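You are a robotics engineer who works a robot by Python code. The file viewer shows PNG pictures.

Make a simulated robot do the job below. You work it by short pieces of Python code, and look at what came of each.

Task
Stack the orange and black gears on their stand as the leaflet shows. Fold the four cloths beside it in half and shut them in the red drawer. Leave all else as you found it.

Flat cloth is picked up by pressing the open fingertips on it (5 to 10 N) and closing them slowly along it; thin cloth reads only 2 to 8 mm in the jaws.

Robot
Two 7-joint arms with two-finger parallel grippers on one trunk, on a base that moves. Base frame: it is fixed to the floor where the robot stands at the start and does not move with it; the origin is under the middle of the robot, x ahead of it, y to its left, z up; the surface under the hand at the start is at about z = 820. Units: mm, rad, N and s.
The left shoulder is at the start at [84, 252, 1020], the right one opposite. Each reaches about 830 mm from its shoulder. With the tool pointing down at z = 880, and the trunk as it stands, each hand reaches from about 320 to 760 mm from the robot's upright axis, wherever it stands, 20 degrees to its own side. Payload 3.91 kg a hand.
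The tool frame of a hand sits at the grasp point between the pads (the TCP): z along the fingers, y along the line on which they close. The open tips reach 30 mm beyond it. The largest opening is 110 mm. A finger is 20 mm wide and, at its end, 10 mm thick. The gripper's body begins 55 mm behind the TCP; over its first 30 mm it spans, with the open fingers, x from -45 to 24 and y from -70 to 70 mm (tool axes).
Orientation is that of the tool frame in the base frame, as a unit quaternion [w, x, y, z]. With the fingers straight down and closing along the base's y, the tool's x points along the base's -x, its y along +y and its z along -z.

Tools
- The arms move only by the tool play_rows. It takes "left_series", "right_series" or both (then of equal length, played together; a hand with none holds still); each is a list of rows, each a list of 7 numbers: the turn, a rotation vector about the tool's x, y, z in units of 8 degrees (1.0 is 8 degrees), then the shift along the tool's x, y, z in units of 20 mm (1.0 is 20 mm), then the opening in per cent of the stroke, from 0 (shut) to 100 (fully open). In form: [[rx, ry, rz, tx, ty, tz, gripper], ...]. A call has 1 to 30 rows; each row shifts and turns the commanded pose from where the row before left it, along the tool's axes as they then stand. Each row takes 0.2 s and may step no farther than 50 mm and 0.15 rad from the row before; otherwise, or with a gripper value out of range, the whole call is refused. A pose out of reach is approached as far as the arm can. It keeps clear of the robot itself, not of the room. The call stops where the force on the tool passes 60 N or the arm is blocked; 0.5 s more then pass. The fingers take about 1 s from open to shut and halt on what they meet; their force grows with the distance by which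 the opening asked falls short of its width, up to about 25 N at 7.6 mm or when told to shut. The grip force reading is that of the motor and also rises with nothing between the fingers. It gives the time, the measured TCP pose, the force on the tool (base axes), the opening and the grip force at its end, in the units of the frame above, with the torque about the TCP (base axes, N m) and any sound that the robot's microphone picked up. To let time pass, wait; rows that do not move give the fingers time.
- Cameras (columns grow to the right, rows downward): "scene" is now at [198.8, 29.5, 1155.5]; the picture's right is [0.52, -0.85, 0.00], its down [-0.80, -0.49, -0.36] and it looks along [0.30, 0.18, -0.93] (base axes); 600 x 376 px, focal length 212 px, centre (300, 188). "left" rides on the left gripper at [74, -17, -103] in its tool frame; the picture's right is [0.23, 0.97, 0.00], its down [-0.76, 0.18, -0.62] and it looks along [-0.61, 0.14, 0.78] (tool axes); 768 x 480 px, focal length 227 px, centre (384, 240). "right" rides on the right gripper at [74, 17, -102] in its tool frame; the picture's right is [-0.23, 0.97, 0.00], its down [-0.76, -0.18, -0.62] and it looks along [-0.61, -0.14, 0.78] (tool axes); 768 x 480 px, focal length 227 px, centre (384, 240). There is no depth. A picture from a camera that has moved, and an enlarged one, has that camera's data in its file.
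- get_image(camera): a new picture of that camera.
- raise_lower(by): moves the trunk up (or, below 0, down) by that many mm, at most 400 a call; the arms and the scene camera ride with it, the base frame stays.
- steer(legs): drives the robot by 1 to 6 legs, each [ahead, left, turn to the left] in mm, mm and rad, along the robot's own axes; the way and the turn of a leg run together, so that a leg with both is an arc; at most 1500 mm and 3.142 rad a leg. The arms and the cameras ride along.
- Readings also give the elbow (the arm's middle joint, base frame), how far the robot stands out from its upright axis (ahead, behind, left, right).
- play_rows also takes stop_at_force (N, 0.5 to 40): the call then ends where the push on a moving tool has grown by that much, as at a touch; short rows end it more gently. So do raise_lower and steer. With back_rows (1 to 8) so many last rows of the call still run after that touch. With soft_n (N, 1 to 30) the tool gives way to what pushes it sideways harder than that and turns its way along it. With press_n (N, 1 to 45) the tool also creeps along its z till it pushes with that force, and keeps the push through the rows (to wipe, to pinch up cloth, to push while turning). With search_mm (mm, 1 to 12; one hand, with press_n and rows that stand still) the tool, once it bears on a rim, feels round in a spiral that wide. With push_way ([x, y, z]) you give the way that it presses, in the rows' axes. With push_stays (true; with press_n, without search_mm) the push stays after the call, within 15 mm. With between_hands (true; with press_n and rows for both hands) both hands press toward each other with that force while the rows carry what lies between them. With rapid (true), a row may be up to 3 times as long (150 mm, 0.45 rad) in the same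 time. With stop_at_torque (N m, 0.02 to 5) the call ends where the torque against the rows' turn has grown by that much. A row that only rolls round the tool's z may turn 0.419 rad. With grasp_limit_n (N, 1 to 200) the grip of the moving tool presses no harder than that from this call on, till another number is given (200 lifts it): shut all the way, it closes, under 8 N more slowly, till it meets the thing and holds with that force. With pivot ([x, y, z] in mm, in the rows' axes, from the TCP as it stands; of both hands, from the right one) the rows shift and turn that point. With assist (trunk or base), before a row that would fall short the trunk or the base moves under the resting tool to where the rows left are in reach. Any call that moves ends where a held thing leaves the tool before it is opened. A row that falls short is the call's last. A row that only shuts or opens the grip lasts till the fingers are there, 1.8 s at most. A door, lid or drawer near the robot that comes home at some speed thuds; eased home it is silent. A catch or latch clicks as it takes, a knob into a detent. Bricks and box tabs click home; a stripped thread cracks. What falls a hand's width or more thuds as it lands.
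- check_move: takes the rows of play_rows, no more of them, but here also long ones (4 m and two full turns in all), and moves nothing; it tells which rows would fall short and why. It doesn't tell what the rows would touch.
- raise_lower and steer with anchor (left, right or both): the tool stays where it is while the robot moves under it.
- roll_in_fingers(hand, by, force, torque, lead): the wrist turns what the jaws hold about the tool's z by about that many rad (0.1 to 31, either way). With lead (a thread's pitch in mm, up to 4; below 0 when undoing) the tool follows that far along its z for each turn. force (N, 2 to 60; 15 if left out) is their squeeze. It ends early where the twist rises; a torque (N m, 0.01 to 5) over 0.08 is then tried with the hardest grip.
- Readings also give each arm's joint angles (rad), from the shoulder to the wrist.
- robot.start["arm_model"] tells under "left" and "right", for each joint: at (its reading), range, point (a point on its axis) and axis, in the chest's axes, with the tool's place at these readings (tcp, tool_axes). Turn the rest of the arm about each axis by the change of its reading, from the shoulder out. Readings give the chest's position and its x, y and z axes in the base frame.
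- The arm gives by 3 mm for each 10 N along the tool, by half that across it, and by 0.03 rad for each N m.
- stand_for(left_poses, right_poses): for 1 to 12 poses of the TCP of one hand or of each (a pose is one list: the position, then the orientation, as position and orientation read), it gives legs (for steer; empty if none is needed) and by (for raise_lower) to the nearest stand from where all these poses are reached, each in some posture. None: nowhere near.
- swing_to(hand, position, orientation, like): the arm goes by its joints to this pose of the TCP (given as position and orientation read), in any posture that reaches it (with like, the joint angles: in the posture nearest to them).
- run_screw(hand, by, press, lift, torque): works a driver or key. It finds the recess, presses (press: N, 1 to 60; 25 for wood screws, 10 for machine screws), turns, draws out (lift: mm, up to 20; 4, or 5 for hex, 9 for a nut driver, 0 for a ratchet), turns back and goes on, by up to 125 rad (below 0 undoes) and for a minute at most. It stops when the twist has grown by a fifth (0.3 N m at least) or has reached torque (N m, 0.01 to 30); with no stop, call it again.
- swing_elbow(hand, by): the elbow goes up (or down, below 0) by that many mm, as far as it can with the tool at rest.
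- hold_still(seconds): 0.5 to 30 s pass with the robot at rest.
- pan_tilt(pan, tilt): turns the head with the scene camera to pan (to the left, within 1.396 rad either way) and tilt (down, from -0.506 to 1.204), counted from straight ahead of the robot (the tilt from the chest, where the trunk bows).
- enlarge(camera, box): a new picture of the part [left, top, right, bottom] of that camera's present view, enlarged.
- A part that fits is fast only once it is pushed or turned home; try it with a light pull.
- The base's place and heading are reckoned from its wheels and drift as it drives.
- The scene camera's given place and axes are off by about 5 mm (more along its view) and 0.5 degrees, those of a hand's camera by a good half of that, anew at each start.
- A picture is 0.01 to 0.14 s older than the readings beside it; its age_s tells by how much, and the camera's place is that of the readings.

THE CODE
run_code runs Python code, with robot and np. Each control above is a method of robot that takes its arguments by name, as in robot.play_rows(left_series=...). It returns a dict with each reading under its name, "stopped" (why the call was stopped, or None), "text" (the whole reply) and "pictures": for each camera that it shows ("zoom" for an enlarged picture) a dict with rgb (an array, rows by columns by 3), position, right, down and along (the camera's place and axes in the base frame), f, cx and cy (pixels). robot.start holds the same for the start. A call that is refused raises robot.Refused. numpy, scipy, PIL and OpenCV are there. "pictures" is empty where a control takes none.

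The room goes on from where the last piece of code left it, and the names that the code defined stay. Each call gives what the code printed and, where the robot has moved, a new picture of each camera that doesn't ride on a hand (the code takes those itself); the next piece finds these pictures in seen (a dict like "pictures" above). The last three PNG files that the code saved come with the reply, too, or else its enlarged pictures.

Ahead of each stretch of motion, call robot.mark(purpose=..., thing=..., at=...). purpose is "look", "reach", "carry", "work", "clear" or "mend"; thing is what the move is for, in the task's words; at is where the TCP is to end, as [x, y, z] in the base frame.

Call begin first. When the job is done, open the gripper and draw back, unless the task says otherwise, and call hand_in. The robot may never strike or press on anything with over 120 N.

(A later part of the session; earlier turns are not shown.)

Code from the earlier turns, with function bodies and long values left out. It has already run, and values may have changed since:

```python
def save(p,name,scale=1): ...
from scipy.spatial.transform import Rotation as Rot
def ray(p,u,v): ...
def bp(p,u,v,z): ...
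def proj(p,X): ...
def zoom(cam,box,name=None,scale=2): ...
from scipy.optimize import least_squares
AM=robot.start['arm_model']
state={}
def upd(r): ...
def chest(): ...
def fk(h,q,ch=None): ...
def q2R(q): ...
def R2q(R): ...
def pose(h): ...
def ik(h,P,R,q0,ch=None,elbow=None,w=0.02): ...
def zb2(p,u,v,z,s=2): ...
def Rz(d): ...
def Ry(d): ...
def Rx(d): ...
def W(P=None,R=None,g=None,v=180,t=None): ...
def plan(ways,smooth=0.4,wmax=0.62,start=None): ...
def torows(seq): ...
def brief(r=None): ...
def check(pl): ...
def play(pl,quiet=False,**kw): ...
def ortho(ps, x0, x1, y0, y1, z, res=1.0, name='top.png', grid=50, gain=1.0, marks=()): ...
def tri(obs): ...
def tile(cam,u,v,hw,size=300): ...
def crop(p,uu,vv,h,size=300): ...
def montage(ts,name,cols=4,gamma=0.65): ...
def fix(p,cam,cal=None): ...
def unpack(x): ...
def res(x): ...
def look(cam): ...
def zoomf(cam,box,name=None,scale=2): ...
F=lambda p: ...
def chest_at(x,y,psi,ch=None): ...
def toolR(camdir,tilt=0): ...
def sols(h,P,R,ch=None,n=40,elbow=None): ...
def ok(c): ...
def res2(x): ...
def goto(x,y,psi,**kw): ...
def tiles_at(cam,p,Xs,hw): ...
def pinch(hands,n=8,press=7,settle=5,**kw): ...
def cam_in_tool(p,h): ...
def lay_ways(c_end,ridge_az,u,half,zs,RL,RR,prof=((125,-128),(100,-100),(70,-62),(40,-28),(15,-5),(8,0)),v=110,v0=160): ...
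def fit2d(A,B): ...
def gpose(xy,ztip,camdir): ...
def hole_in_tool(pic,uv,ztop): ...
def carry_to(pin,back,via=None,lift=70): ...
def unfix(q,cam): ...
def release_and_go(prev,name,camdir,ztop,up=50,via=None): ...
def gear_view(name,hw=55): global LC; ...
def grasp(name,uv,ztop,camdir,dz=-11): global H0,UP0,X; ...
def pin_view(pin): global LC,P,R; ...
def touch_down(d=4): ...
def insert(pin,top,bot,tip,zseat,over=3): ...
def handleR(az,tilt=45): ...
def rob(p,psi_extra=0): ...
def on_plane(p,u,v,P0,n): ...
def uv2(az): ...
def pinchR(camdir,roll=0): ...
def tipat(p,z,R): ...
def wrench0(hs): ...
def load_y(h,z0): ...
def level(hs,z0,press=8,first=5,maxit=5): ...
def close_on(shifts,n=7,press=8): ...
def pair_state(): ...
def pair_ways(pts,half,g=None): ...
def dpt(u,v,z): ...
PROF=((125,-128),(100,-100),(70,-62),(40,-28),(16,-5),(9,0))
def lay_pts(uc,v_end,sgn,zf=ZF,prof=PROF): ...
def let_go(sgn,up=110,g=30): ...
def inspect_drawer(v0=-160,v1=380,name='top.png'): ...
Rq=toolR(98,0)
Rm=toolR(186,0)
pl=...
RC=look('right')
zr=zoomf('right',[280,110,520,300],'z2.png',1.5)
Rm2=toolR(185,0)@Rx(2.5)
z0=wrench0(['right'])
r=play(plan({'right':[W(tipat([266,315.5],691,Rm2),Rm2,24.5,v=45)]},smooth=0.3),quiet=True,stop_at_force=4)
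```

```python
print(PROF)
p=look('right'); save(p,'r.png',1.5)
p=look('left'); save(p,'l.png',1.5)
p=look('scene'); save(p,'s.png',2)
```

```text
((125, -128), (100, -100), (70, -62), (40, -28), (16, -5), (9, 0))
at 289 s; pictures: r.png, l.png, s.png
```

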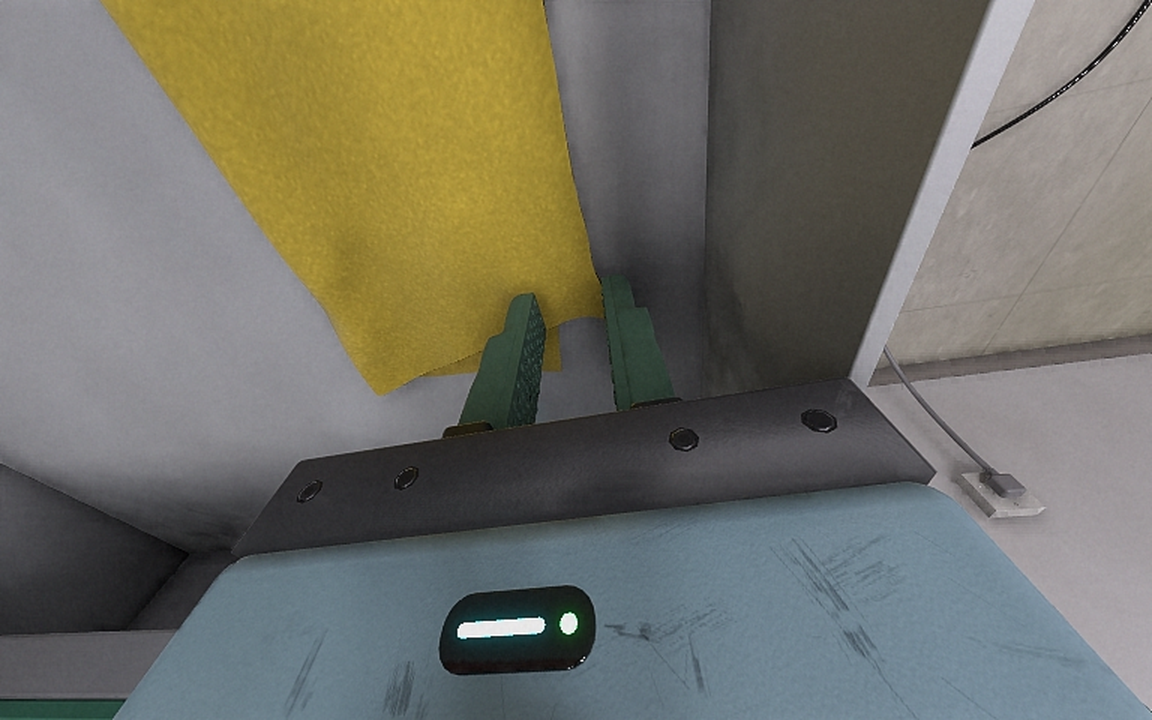

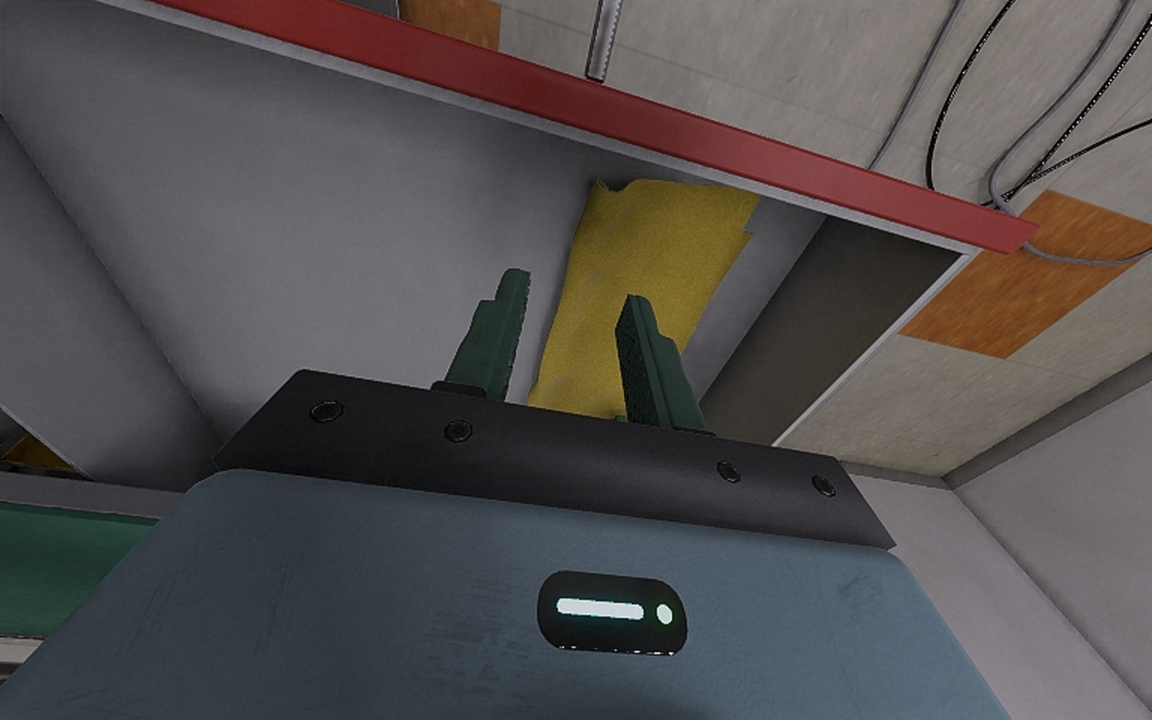

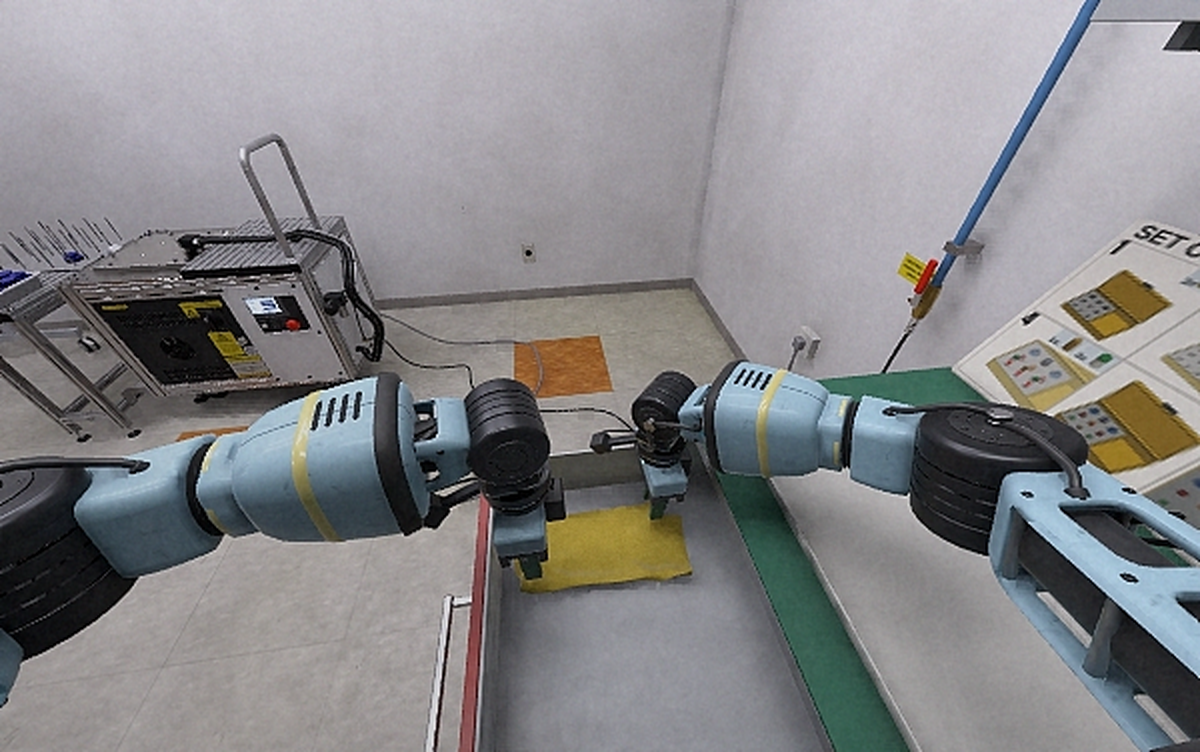

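```python
robot.mark(purpose='mend',thing='yellow cloth corner',at=[265,314,717])
P,R=pose('right'); print(P, R.round(3))
r=play(plan({'right':[W(P+[0,-2.5,-7],R,v=25)]},smooth=0.2))
ok_,tot=level(['right'],z0,press=7,first=4)
print(ok_,tot)
p=look('right'); save(p,'r.png',1.5)
```

```text
[265.  316.7 726.4] [[-1.  -0.1  0. ]
 [-0.1  1.  -0. ]
 [ 0.  -0.  -1. ]]
left [ 87.4 196.2 832.9] F [-0.3 -0.9  1.4] open 40.3 gf 0.0 elb [-201.    91.2 1049. ] q [1.86, 0.28, -1.6, 1.66, 1.37, -1.5, -0.19]
right [264.8 317.5 725.5] F [ 0.5  3.7 10.3] open 27.2 gf 0.0 elb [ 475.9  120.7 1019. ] q [1.76, 0.42, -1.7, 1.21, -1.74, 1.25, -0.75]
base [143.1, -274.2, 1.651] chest [139.4, -223.1, 1126.8] t 289.4 stopped None
  > right joints allow a turn about the tool's z of: [3.84, -2.094]
0 right load at nan Fz -0.3 z 719.9 roll so far 0.0
1 right load at -0.23 Fz 10.3 z 716.7 roll so far 0.0
True {'right': 0.0}
at 291 s; pictures: scene, r.png
```

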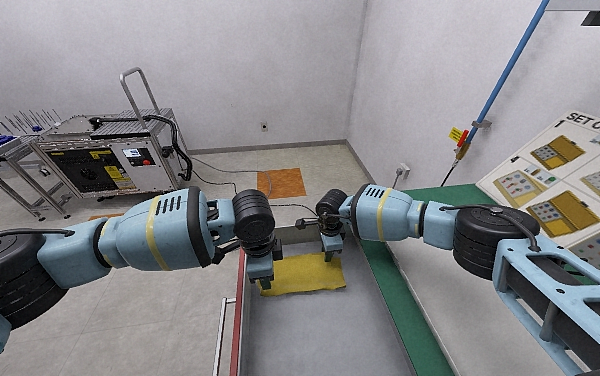

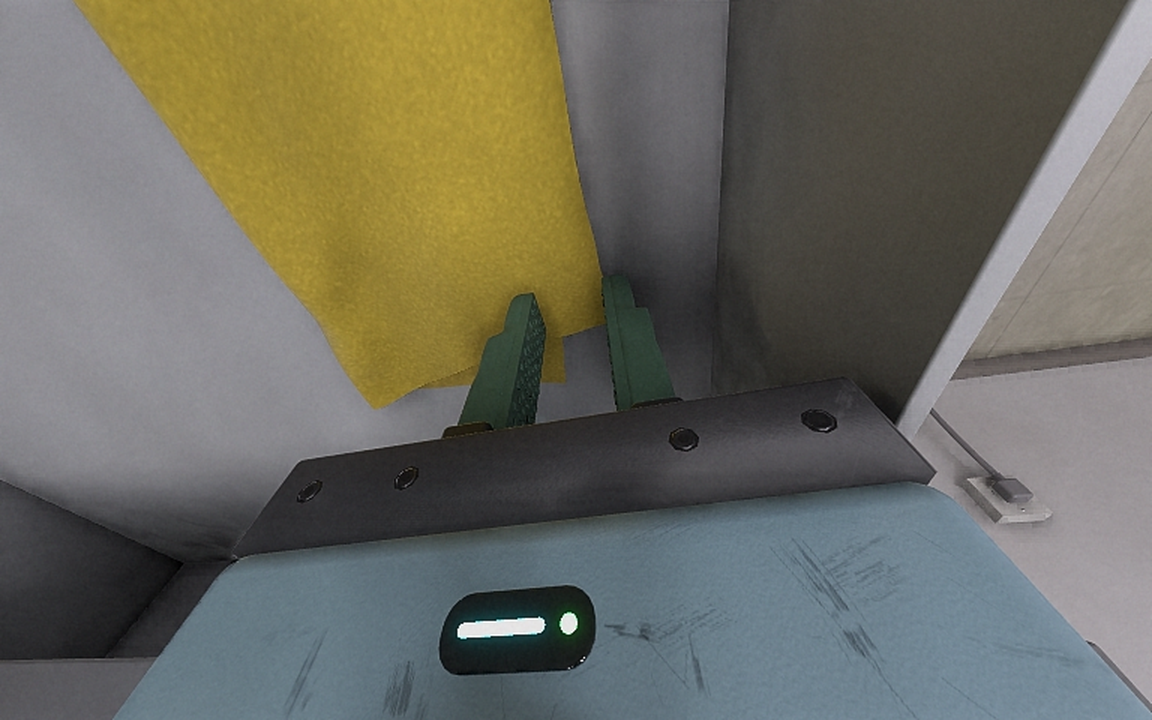

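```python
print(pose('right')[0], state['right_force'] if 'right_force' in state else '')
r=close_on({'right':-12},n=5,press=7)
p=look('right'); save(p,'r.png',1.5)
```

```text
[264.3 314.6 716.7] [0.9, -1.9, 10.6]
left [ 87.4 196.1 833.2] F [-0.4 -1.1  1.1] open 40.3 gf 0.1 elb [-201.    91.2 1049. ] q [1.86, 0.28, -1.6, 1.66, 1.37, -1.5, -0.19]
right [265.5 302.6 717.2] F [-0.9  0.9  7.3] open 6.4 gf 2.4 elb [ 482.9  118.1 1015.1] q [1.75, 0.45, -1.7, 1.26, -1.75, 1.25, -0.72]
base [143.1, -274.3, 1.651] chest [139.4, -223.1, 1126.6] t 297.7 stopped None
  > left_mean force: [-0.43, -1.16, 1.27]
  > right_mean force: [-0.84, 0.93, 7.27]
  > right joints allow a turn about the tool's z of: [3.84, -2.269]
at 298 s; pictures: scene, r.png
```

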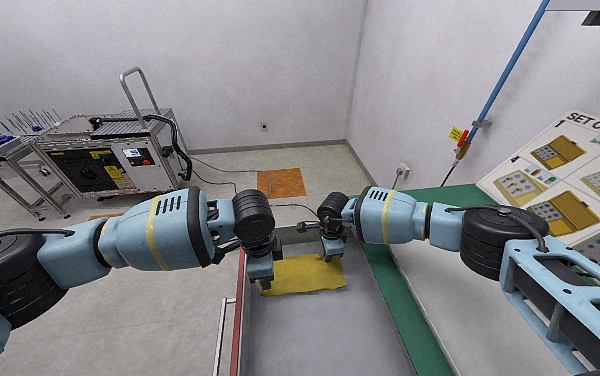

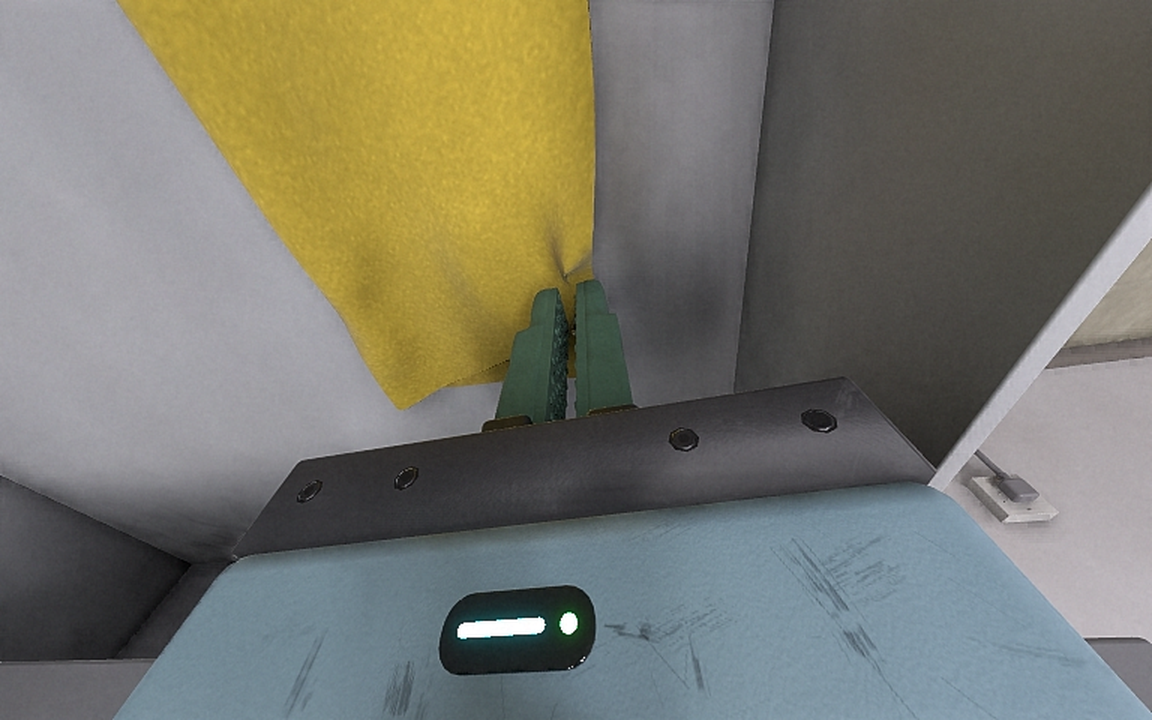

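```python
P,R=pose('right')
r=play(plan({'right':[W(P,R,g=0,t=0.4),W(P+[1,-6,14],v=30),W(P+[3,-16,36],v=60)]},smooth=0.2))
p=look('right'); save(p,'r.png',1.5)
zoom('scene',[240,220,380,320],'z.png',5)
```

```text
left [ 87.4 196.6 832.8] F [-0.3 -1.1  1.4] open 40.3 gf 0.0 elb [-201.    91.2 1049. ] q [1.86, 0.28, -1.6, 1.66, 1.37, -1.5, -0.19]
right [269.3 286.3 749.7] F [ 0.1  0.  -0.9] open 2.2 gf 24.8 elb [ 505.   116.  1031.1] q [1.79, 0.52, -1.69, 1.42, -1.75, 1.3, -0.65]
base [143.1, -274.3, 1.651] chest [139.6, -222.7, 1126.5] t 299.7 stopped None
  > right joints allow a turn about the tool's z of: [3.665, -2.269]
at 300 s; pictures: scene, r.png
```

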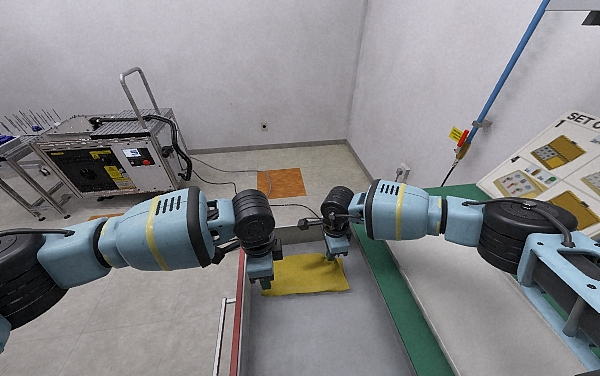

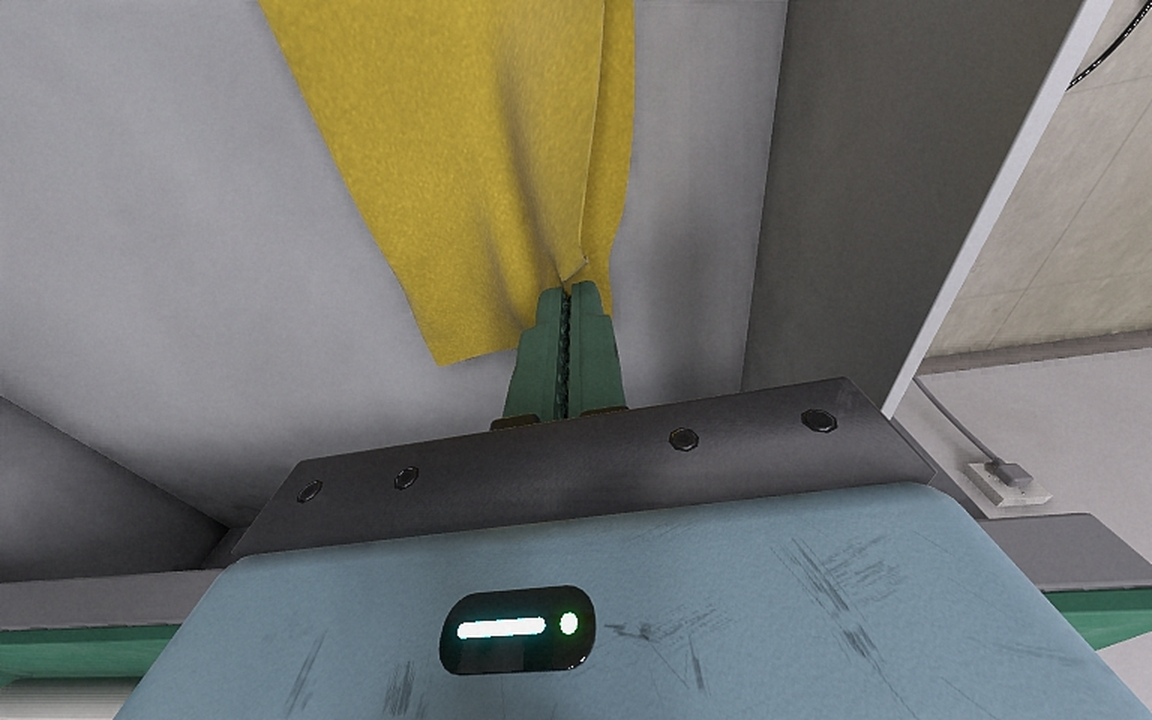

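```python
ZF=687
S=look('scene'); zs=zoomf('scene',[240,220,380,320],'z.png')
ortho([S,zs],0,370,150,400,ZF+1,res=0.4,gain=1.4,name='top.png')
pr=look('right'); ortho([pr],0,370,150,400,ZF+1,res=0.4,gain=1.4,name='top2.png')
```

```text
at 300 s; pictures: z.png, top.png, top2.png
```

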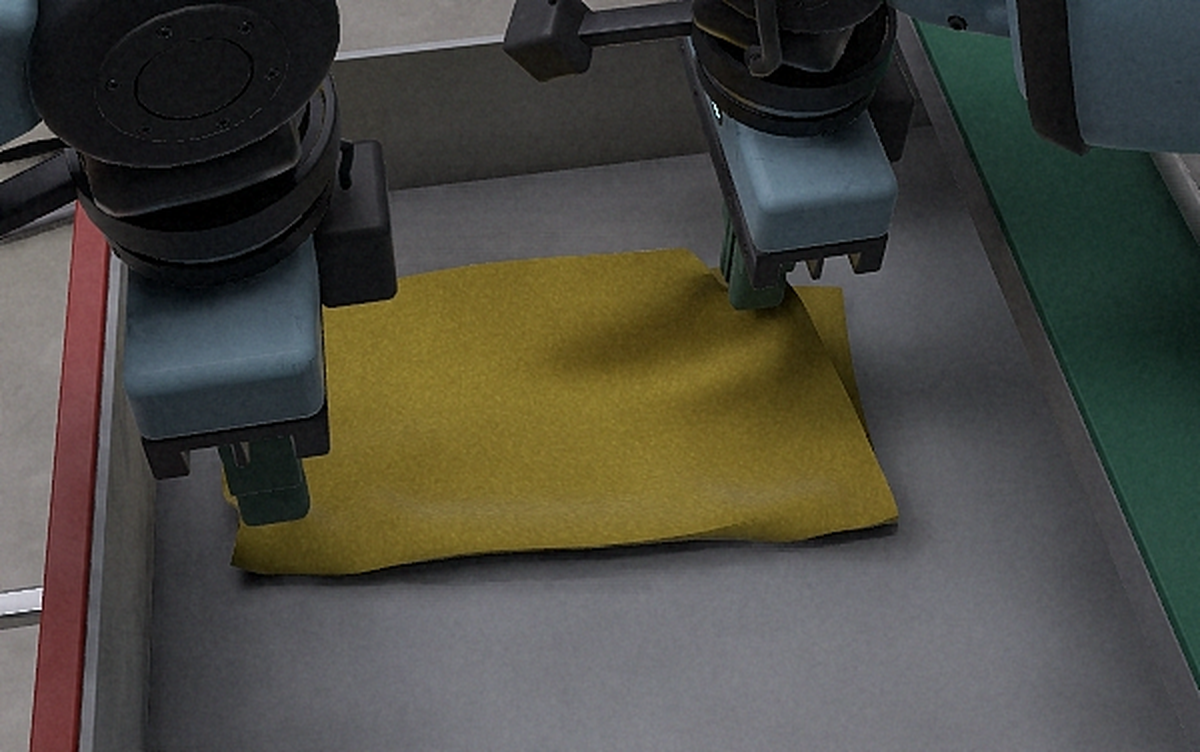

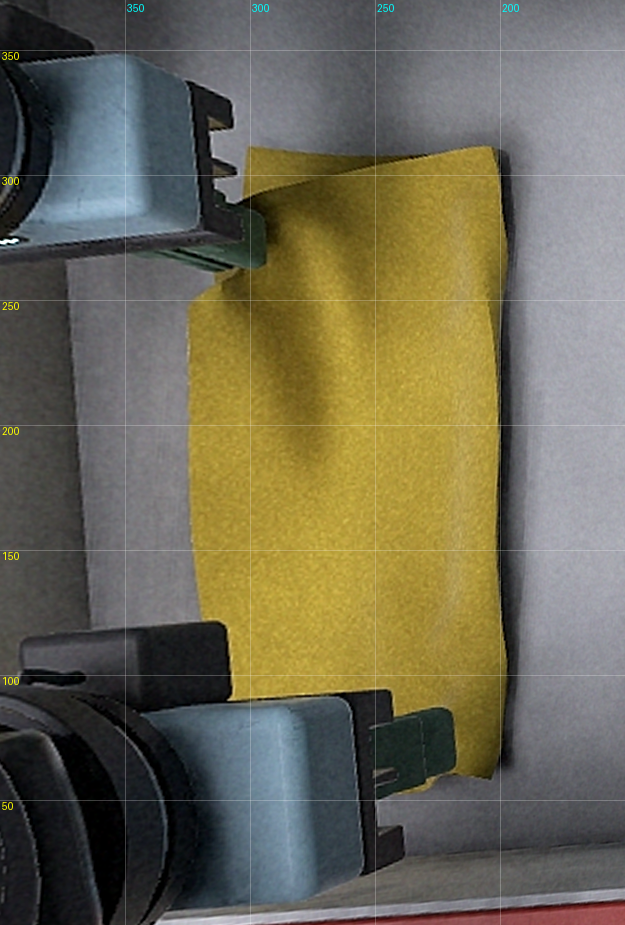

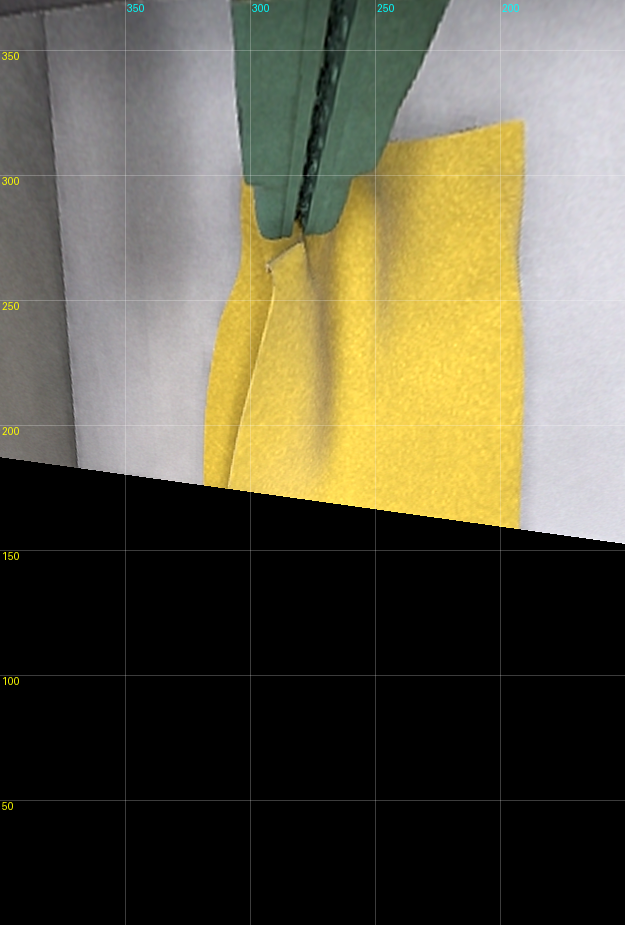

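```python
Ra=toolR(185,-5); Rb=toolR(185,-11)
ways={'right':[W(tipat((272,262),ZF+66,Ra),Ra,v=70),W(tipat((279,244),ZF+76,Ra),Ra,v=70),W(tipat((290,250),ZF+52,Rb),Rb,v=70),W(tipat((296,272),ZF+26,Rb),Rb,v=70),W(tipat((297,291),ZF+10,Rb),Rb,v=50)]}
pl=plan(ways,smooth=0.4); c=check(pl); print(ok(c))
r=play(pl)
S=look('scene'); zs=zoomf('scene',[240,220,380,320],'z.png')
ortho([S,zs],0,370,150,400,ZF+1,res=0.4,gain=1.4,name='top.png')
p=look('right'); save(p,'r.png',1.5)
```

```text
14 rows; every row is in reach
True
left [ 87.5 196.5 832.7] F [-0.5 -0.9  1.2] open 40.3 gf 0.1 elb [-201.    91.2 1049. ] q [1.86, 0.28, -1.6, 1.66, 1.37, -1.5, -0.19]
right [290.9 290.5 727.1] F [-0.4 -0.3 -0.2] open 2.2 gf 24.8 elb [ 487.  121. 1027.] q [1.79, 0.46, -1.77, 1.37, -1.87, 1.38, -0.58]
base [143.1, -274.3, 1.651] chest [139.6, -222.7, 1126.6] t 302.9 stopped None
  > right joints allow a turn about the tool's z of: [3.665, -2.443]
at 303 s; pictures: scene, z.png, top.png, r.png
```

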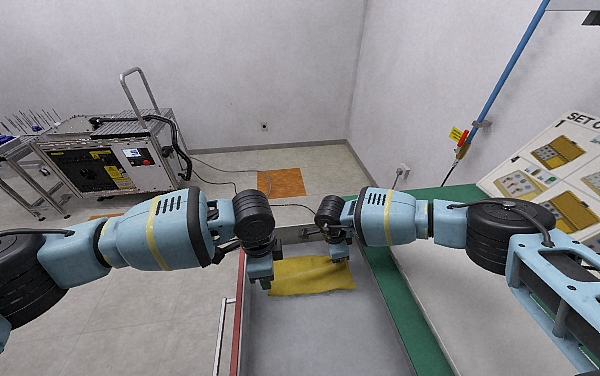

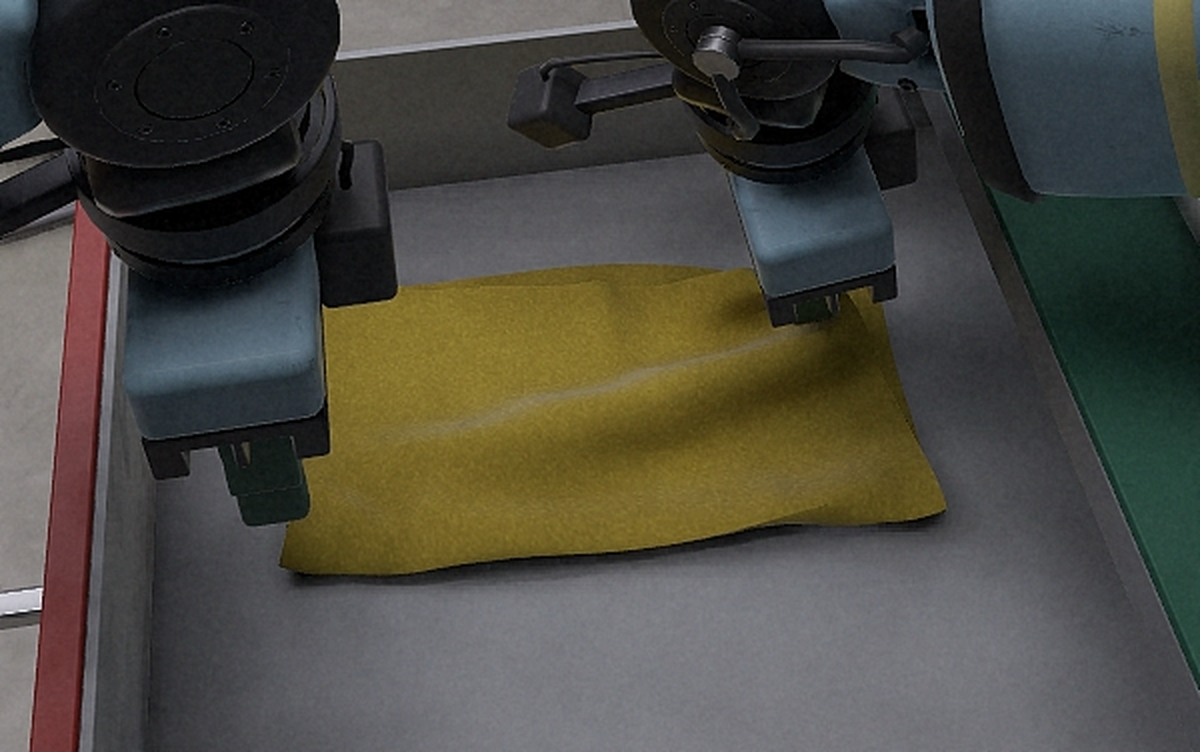

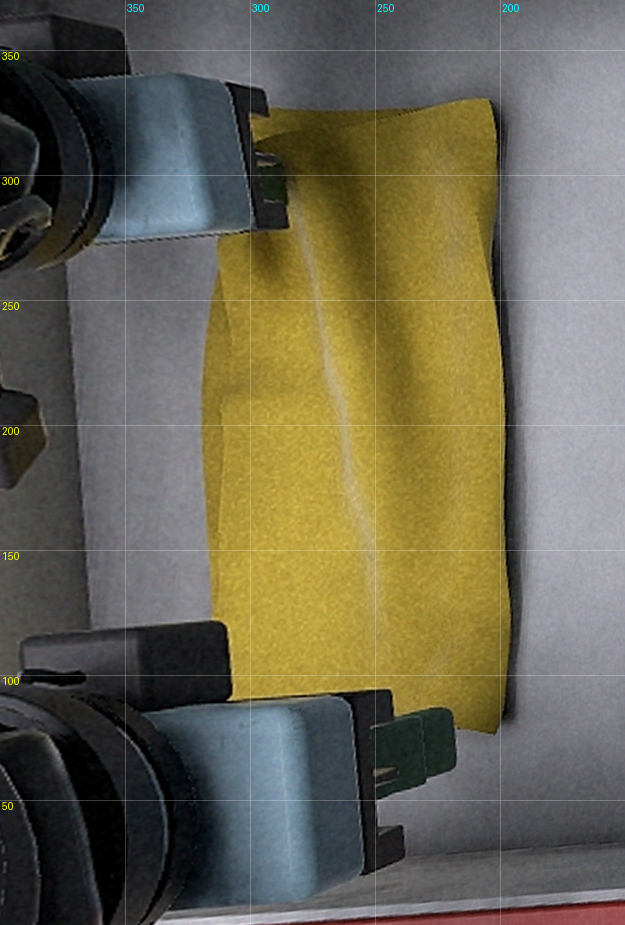

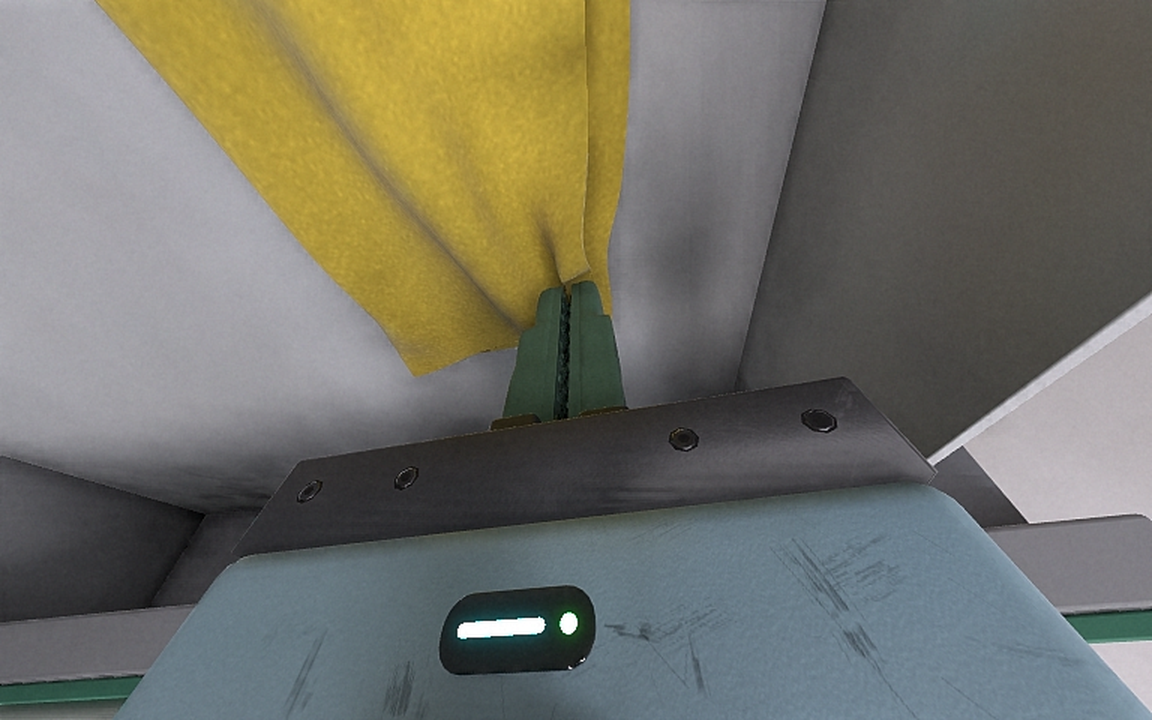

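```python
P,R=pose('right')
robot.mark(purpose='clear',thing='yellow cloth',at=[255,290,840])
Rc=toolR(184,0)
ways={'right':[W(P+[3,8,-1],R,v=30),W(P+[3,9,0],R,g=24,t=0.7),W(P+[0,9,14],R,g=30,v=60),W(np.array([268,285,835.]),Rc,g=38,v=150)]}
pl=plan(ways,smooth=0.2); r=play(pl)
S=look('scene'); zs=zoomf('scene',[240,220,380,320],'z.png')
pr=look('right'); pl_=look('left')
ortho([S,zs],0,370,150,400,ZF+1,res=0.4,gain=1.4,name='top.png')
montage_=np.hstack([pr['rgb'],pl_['rgb']]); from PIL import Image; Image.fromarray(montage_).save('m.png')
```

```text
left [ 87.4 196.5 832.6] F [-0.3 -1.3  1. ] open 40.3 gf 0.0 elb [-201.    91.2 1049. ] q [1.86, 0.28, -1.6, 1.66, 1.37, -1.5, -0.19]
right [268.  284.4 834.6] F [-0.1 -0.4  0.3] open 42.3 gf 0.0 elb [ 523.1  116.9 1072.1] q [1.92, 0.58, -1.64, 1.58, -1.7, 1.43, -0.55]
base [143.1, -274.3, 1.651] chest [139.5, -222.7, 1126.7] t 306.1 stopped None
  > right joints allow a turn about the tool's z of: [3.491, -2.443]
at 306 s; pictures: scene, z.png, top.png, m.png
```

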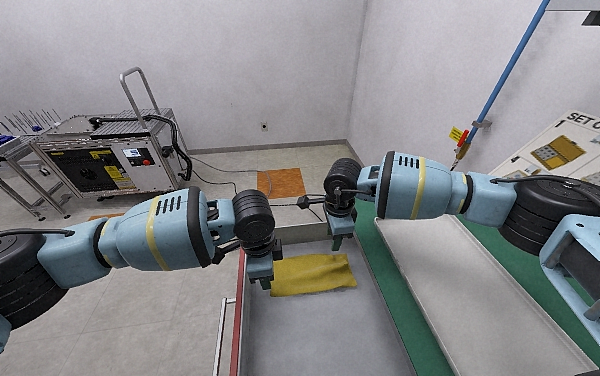

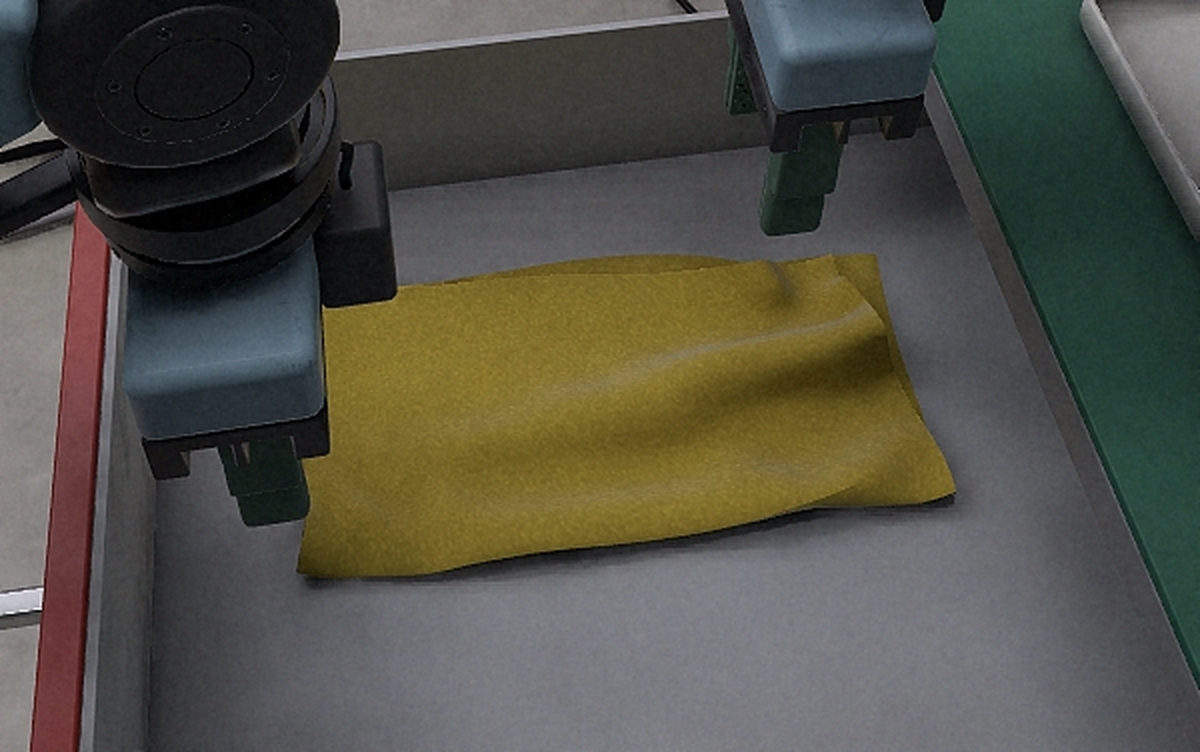

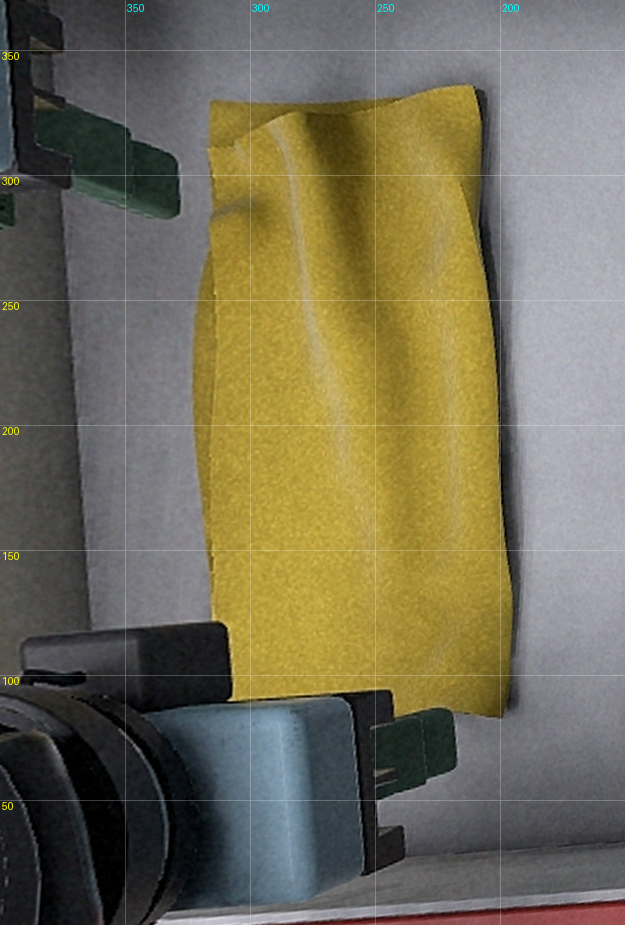

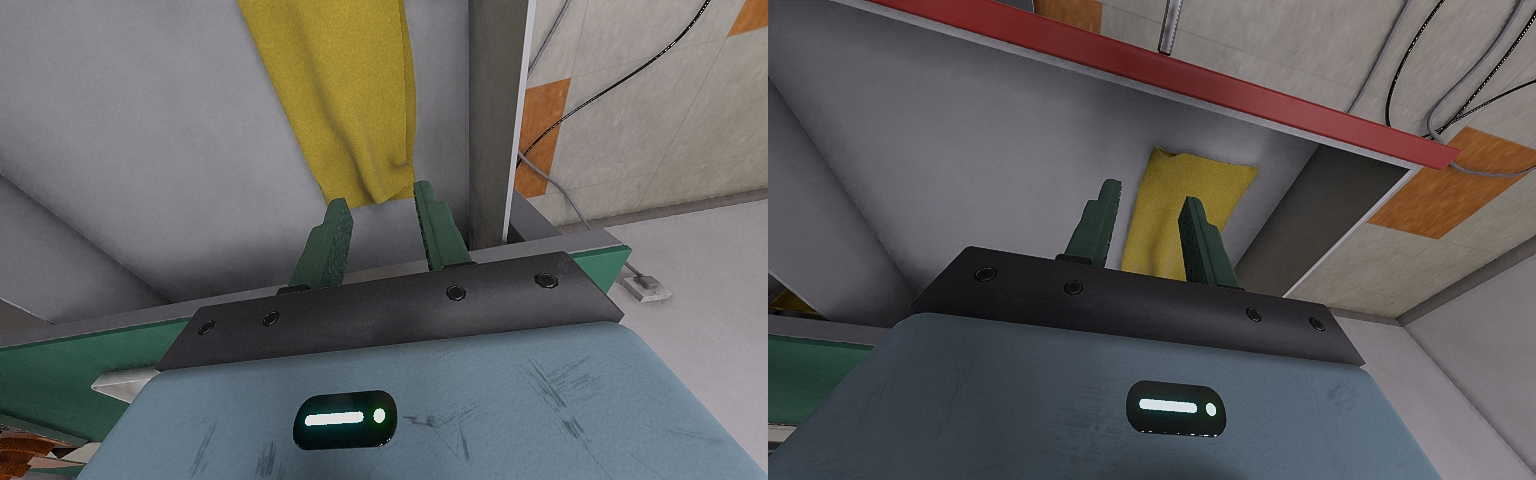

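```python
qL=np.array(state['left_joint angles']); qR=np.array(state['right_joint angles'])
for h,q in(('left',qL),('right',qR)):
    P,A,pts=fk(h,q); print(h,P.round(0)); print(pts.round(0)); print(np.array(AM[h]['range']).round(2).tolist())
    print('upper',np.linalg.norm(pts[3]-pts[1]),'fore',np.linalg.norm(pts[5]-pts[3]))
def ikz(h,P,R,q0,ch,dz=0):
    rg=np.array(AM[h]['range']); q0=np.clip(np.array(q0,float),rg[:,0]+0.03,rg[:,1]-0.03)
    def f(q):
        p,A,pts=fk(h,q,ch)
        return np.concatenate([p-P,200*Rot.from_matrix(A@R.T).as_rotvec(),0.05*(q-q0),[0.1*(pts[3,2]-(pts[1,2]+pts[5,2])/2-dz)]])
    s=least_squares(f,q0,bounds=(rg[:,0]+0.02,rg[:,1]-0.02)); p,A,pts=fk(h,s.x,ch)
    return s.x,np.linalg.norm(p-P)+200*np.linalg.norm(Rot.from_matrix(A@R.T).as_rotvec()),pts
DRW=[np.array(p,float) for p in((25,-168),(380,-145))]
def hipclear(x,y,psi):
    ps=[DRW[0]+(DRW[1]-DRW[0])*t for t in np.linspace(0,1,30)]+[np.array([25,-168])+np.array([-0.066,1])*s for s in range(0,300,15)]+[np.array([-20,-75])]
    Rm=Rz(-psi)[:2,:2]; d=1e9
    for p in ps:
        a=Rm@(p-[x,y]); dx=max(-300-a[0],a[0]-30); dy=abs(a[1])-175
        d=min(d,np.hypot(max(dx,0),max(dy,0)) if max(dx,dy)>0 else max(dx,dy))
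    return d
def segd(a,b,p):
    t=np.clip((p-a)@(b-a)/((b-a)@(b-a)),0,1); return np.linalg.norm(a+t*(b-a)-p)
PINS=[np.array([635,-446,960.]),np.array([537,-426,960.])]
def evalst(x,y,psi,PL,PR,Rl,Rr,dzr=0,dzl=0):
    ch=chest_at(x,y,psi); out=f'{x},{y},{psi}: hip {hipclear(x,y,psi):.0f}'
    for h,P,R,q0,dz in(('left',PL,Rl,qL,dzl),('right',PR,Rr,qR,dzr)):
        if P is None: continue
        q,e,pts=ikz(h,np.array(P,float),R,q0,ch,dz)
        pc=min(min(segd(pts[3],pts[5],p),segd(pts[1],pts[3],p)) for p in PINS)
        out+=f'\n   {h} err {e:.1f} d {np.linalg.norm(pts[5]-pts[1]):.0f} elb {pts[3].round(0)} pin {pc:.0f} q {q.round(2)}'
    print(out)
R90=toolR(93,0)
for st in((46,-415,-25),(30,-420,-28),(70,-420,-22),(20,-430,-30)):
    evalst(*st,(540,-728,850),(545,-910,850),R90,R90)
```

```text
left [ 87. 197. 833.]
[[ -43. -219. 1117.]
 [-113. -224. 1117.]
 [-148. -133. 1098.]
 [-201.   91. 1049.]
 [-114.  144. 1037.]
 [  87.  197. 1023.]
 [  87.  197.  968.]]
[[-1.15, 2.97], [-0.4, 2.57], [-2.57, 2.57], [0.03, 2.51], [-2.86, 2.86], [-2.01, 2.01], [-3.0, 3.0]]
upper 334.11581560691184 fore 308.65616997232814
right [268. 284. 835.]
[[ 320. -191. 1117.]
 [ 389. -186. 1117.]
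 [ 437.  -99. 1105.]
 [ 523.  117. 1072.]
 [ 451.  188. 1055.]
 [ 268.  283. 1025.]
 [ 268.  284.  970.]]
[[-1.15, 2.97], [-0.4, 2.57], [-2.57, 2.57], [0.03, 2.51], [-2.86, 2.86], [-2.01, 2.01], [-3.0, 3.0]]
upper 334.13730548561966 fore 308.637883193804
46,-415,-25: hip 40
   left err 0.0 d 610 elb [ 471. -430. 1079.] pin 133 q [ 2.  -0.2 -1.6  0.8  1.5 -1.4 -0.1]
   right err 0.0 d 598 elb [ 239. -904. 1079.] pin 479 q [ 1.9  0.4 -1.6  0.9 -1.6  1.4 -1.5]
30,-420,-28: hip 45
   left err 0.0 d 601 elb [ 477. -428. 1079.] pin 131 q [ 2.  -0.1 -1.6  0.9  1.5 -1.4 -0.1]
   right err 0.0 d 624 elb [ 242. -868. 1079.] pin 479 q [ 1.9  0.2 -1.6  0.7 -1.6  1.4 -1.7]
70,-420,-22: hip 42
   left err 0.0 d 606 elb [ 483. -427. 1079.] pin 128 q [ 1.9 -0.2 -1.7  0.9  1.5 -1.4 -0. ]
   right err 0.0 d 562 elb [ 241. -943. 1079.] pin 479 q [ 1.9  0.6 -1.6  1.2 -1.6  1.4 -1.4]
20,-430,-30: hip 54
   left err 0.0 d 590 elb [ 486. -427. 1079.] pin 127 q [ 2.   0.1 -1.6  1.   1.5 -1.4 -0. ]
   right err 0.0 d 639 elb [ 249. -833. 1079.] pin 476 q [ 2.   0.  -1.6  0.4 -1.6  1.4 -1.8]
at 306 s; pictures: none, as the robot has not moved
```

```python
def arcpath(x,y,psi,start=None,n=20):
    bx,by,bh=start or state['robot x, y, heading']; d=Rz(-np.degrees(bh))[:2,:2]@np.array([x-bx,y-by]); th=np.radians(psi)-bh
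    Vm=lambda t:np.eye(2) if abs(t)<1e-4 else np.array([[np.sin(t),-(1-np.cos(t))],[1-np.cos(t),np.sin(t)]])/t
    a=np.linalg.solve(Vm(th),d)
    return [tuple(np.array([bx,by])+Rz(np.degrees(bh))[:2,:2]@(Vm(th*s)@(a*s)))+(np.degrees(bh+th*s),) for s in np.linspace(0,1,n+1)]
def rf(a,l,z,st=None):
    bx,by,bh=state['robot x, y, heading']; st=st or (bx,by,np.degrees(bh)); return np.array([st[0],st[1],0])+Rz(st[2])@np.array([a,l,z])
def torf(P,st=None):
    bx,by,bh=state['robot x, y, heading']; st=st or (bx,by,np.degrees(bh)); return Rz(-st[2])@(np.array(P,float)-[st[0],st[1],0])
hd=np.degrees(state['robot x, y, heading'][2])
PLr,PRr=(540,25,1015),(620,-140,1015); Rh=toolR(hd+120,0)
_,_,pl_=ikz('left',rf(*PLr),Rh,qL,chest()); _,_,pr_=ikz('right',rf(*PRr),Rh,qR,chest())
eL,eR=torf(pl_[3]),torf(pr_[3]); print(eL.round(),eR.round())
for s in arcpath(38,-420,-27,n=12):
    print(np.round(s),'hip',round(hipclear(*s)),'R',rf(*PRr,s).round(),'eR',rf(*eR,s).round(),'L',rf(*PLr,s).round(),'eL',rf(*eL,s).round())
PL0,RL0=pose('left'); PR0,RR0=pose('right')
ways={'left':[W(PL0+[0,5,60],v=200),W(rf(*PLr),Rh,42,v=200)],'right':[W(PR0+[0,5,60],v=200),W(rf(*PRr),Rh,42,v=200)]}
pl=plan(ways); c=check(pl)
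```

```text
[ 399.  296. 1161.] [ 388. -339. 1161.]
[ 143. -274.   95.] hip 81 R [ 233.  355. 1015.] eR [ 450.  140. 1161.] L [  75.  262. 1015.] eL [-184.   99. 1161.]
[ 149. -291.   84.] hip 81 R [ 348.  312. 1015.] eR [ 524.   62. 1161.] L [ 177.  249. 1015.] eL [-107.  134. 1161.]
[ 152. -309.   74.] hip 72 R [ 455.  250. 1015.] eR [ 583.  -27. 1161.] L [ 274.  217. 1015.] eL [ -25.  154. 1161.]
[ 152. -327.   64.] hip 59 R [ 548.  170. 1015.] eR [ 626. -126. 1161.] L [ 365.  170. 1015.] eL [  59.  160. 1161.]
[ 149. -345.   54.] hip 50 R [ 626.   74. 1015.] eR [ 651. -230. 1161.] L [ 446.  107. 1015.] eL [ 143.  151. 1161.]
[ 143. -362.   44.] hip 49 R [ 686.  -33. 1015.] eR [ 657. -337. 1161.] L [ 514.   30. 1015.] eL [ 224.  127. 1161.]
[ 133. -378.   34.] hip 50 R [ 726. -149. 1015.] eR [ 644. -444. 1161.] L [ 568.  -57. 1015.] eL [ 300.   90. 1161.]
[ 121. -392.   24.] hip 55 R [ 745. -271. 1015.] eR [ 613. -546. 1161.] L [ 606. -152. 1015.] eL [ 368.   39. 1161.]
[ 107. -403.   14.] hip 63 R [ 743. -394. 1015.] eR [ 564. -642. 1161.] L [ 626. -253. 1015.] eL [ 426.  -22. 1161.]
[  91. -412.    3.] hip 72 R [ 719. -515. 1015.] eR [ 499. -727. 1161.] L [ 629. -355. 1015.] eL [ 472.  -93. 1161.]
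[  74. -418.   -7.] hip 67 R [ 673. -630. 1015.] eR [ 420. -800. 1161.] L [ 613. -456. 1015.] eL [ 505. -171. 1161.]
[  56. -420.  -17.] hip 58 R [ 609. -734. 1015.] eR [ 329. -857. 1161.] L [ 580. -553. 1015.] eL [ 523. -253. 1161.]
[  38. -420.  -27.] hip 44 R [ 527. -826. 1015.] eR [ 230. -898. 1161.] L [ 530. -643. 1015.] eL [ 527. -337. 1161.]
8 rows; every row is in reach
at 306 s; pictures: scene
```

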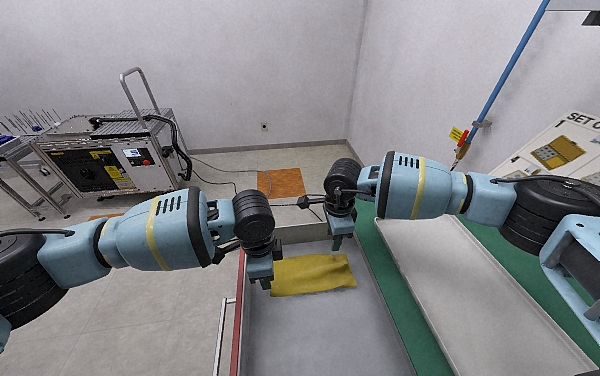

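```python
robot.mark(purpose='reach',thing='pink cloth',at=[540,-820,850])
PLr,PRr=(515,95,1020),(592,-72,1020)
ways={'left':[W(PL0+[0,5,50],v=200),W(rf(*PLr),Rh,42,v=200)],'right':[W(PR0+[0,5,50],v=200),W(rf(*PRr),Rh,42,v=200)]}
pl=plan(ways); c=check(pl)
if ok(c):
    r=play(pl)
    eR=torf(state['right_elbow']); eL=torf(state['left_elbow']); fin=(38,-420,-27)
    print('elbows at the end',rf(*eR,fin).round(),rf(*eL,fin).round())
    if rf(*eR,fin)[1]>-900 and not r['stopped']:
        r=goto(*fin)
        S=look('scene'); save(S,'s.png',2)
```

```text
8 rows; every row is in reach
left [   7.1  230.8 1020.2] F [-0.6 -1.   1.1] open 46.5 gf 0.1 elb [-253.    78.  1141.1] q [2.13, 0.45, -1.37, 1.65, 1.64, -1.79, 0.17]
right [ 168.1  321.8 1020.4] F [-0.2 -0.2 -0.3] open 45.1 gf 0.0 elb [ 415.   143.9 1160.9] q [2.19, 0.24, -1.48, 1.2, -1.5, 1.73, -1.13]
base [143.1, -274.3, 1.651] chest [139.7, -222.6, 1126.3] t 308.2 stopped None
  > left joints allow a turn about the tool's z of: [3.142, -2.793]
  > right joints allow a turn about the tool's z of: [4.189, -1.745]
elbows at the end [ 252. -871. 1161.] [ 546. -267. 1141.]
left [ 542.8 -564.5 1020.1] F [-0.5  0.6  1. ] open 46.5 gf 0.1 elb [ 546.9 -263.  1140.9] q [2.13, 0.45, -1.37, 1.65, 1.64, -1.79, 0.17]
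right [ 537.9 -749.1 1020. ] F [ 0.   0.8 -0.1] open 45.1 gf 0.1 elb [ 258. -869. 1161.] q [2.19, 0.24, -1.48, 1.2, -1.5, 1.73, -1.13]
base [43.3, -421.8, -0.466] chest [86.3, -443.0, 1126.3] t 313.6 stopped None
  > cut short: leg 1
[650.0, 300.0, 440.0, 370.0]
at 314 s; pictures: scene, s.png
```

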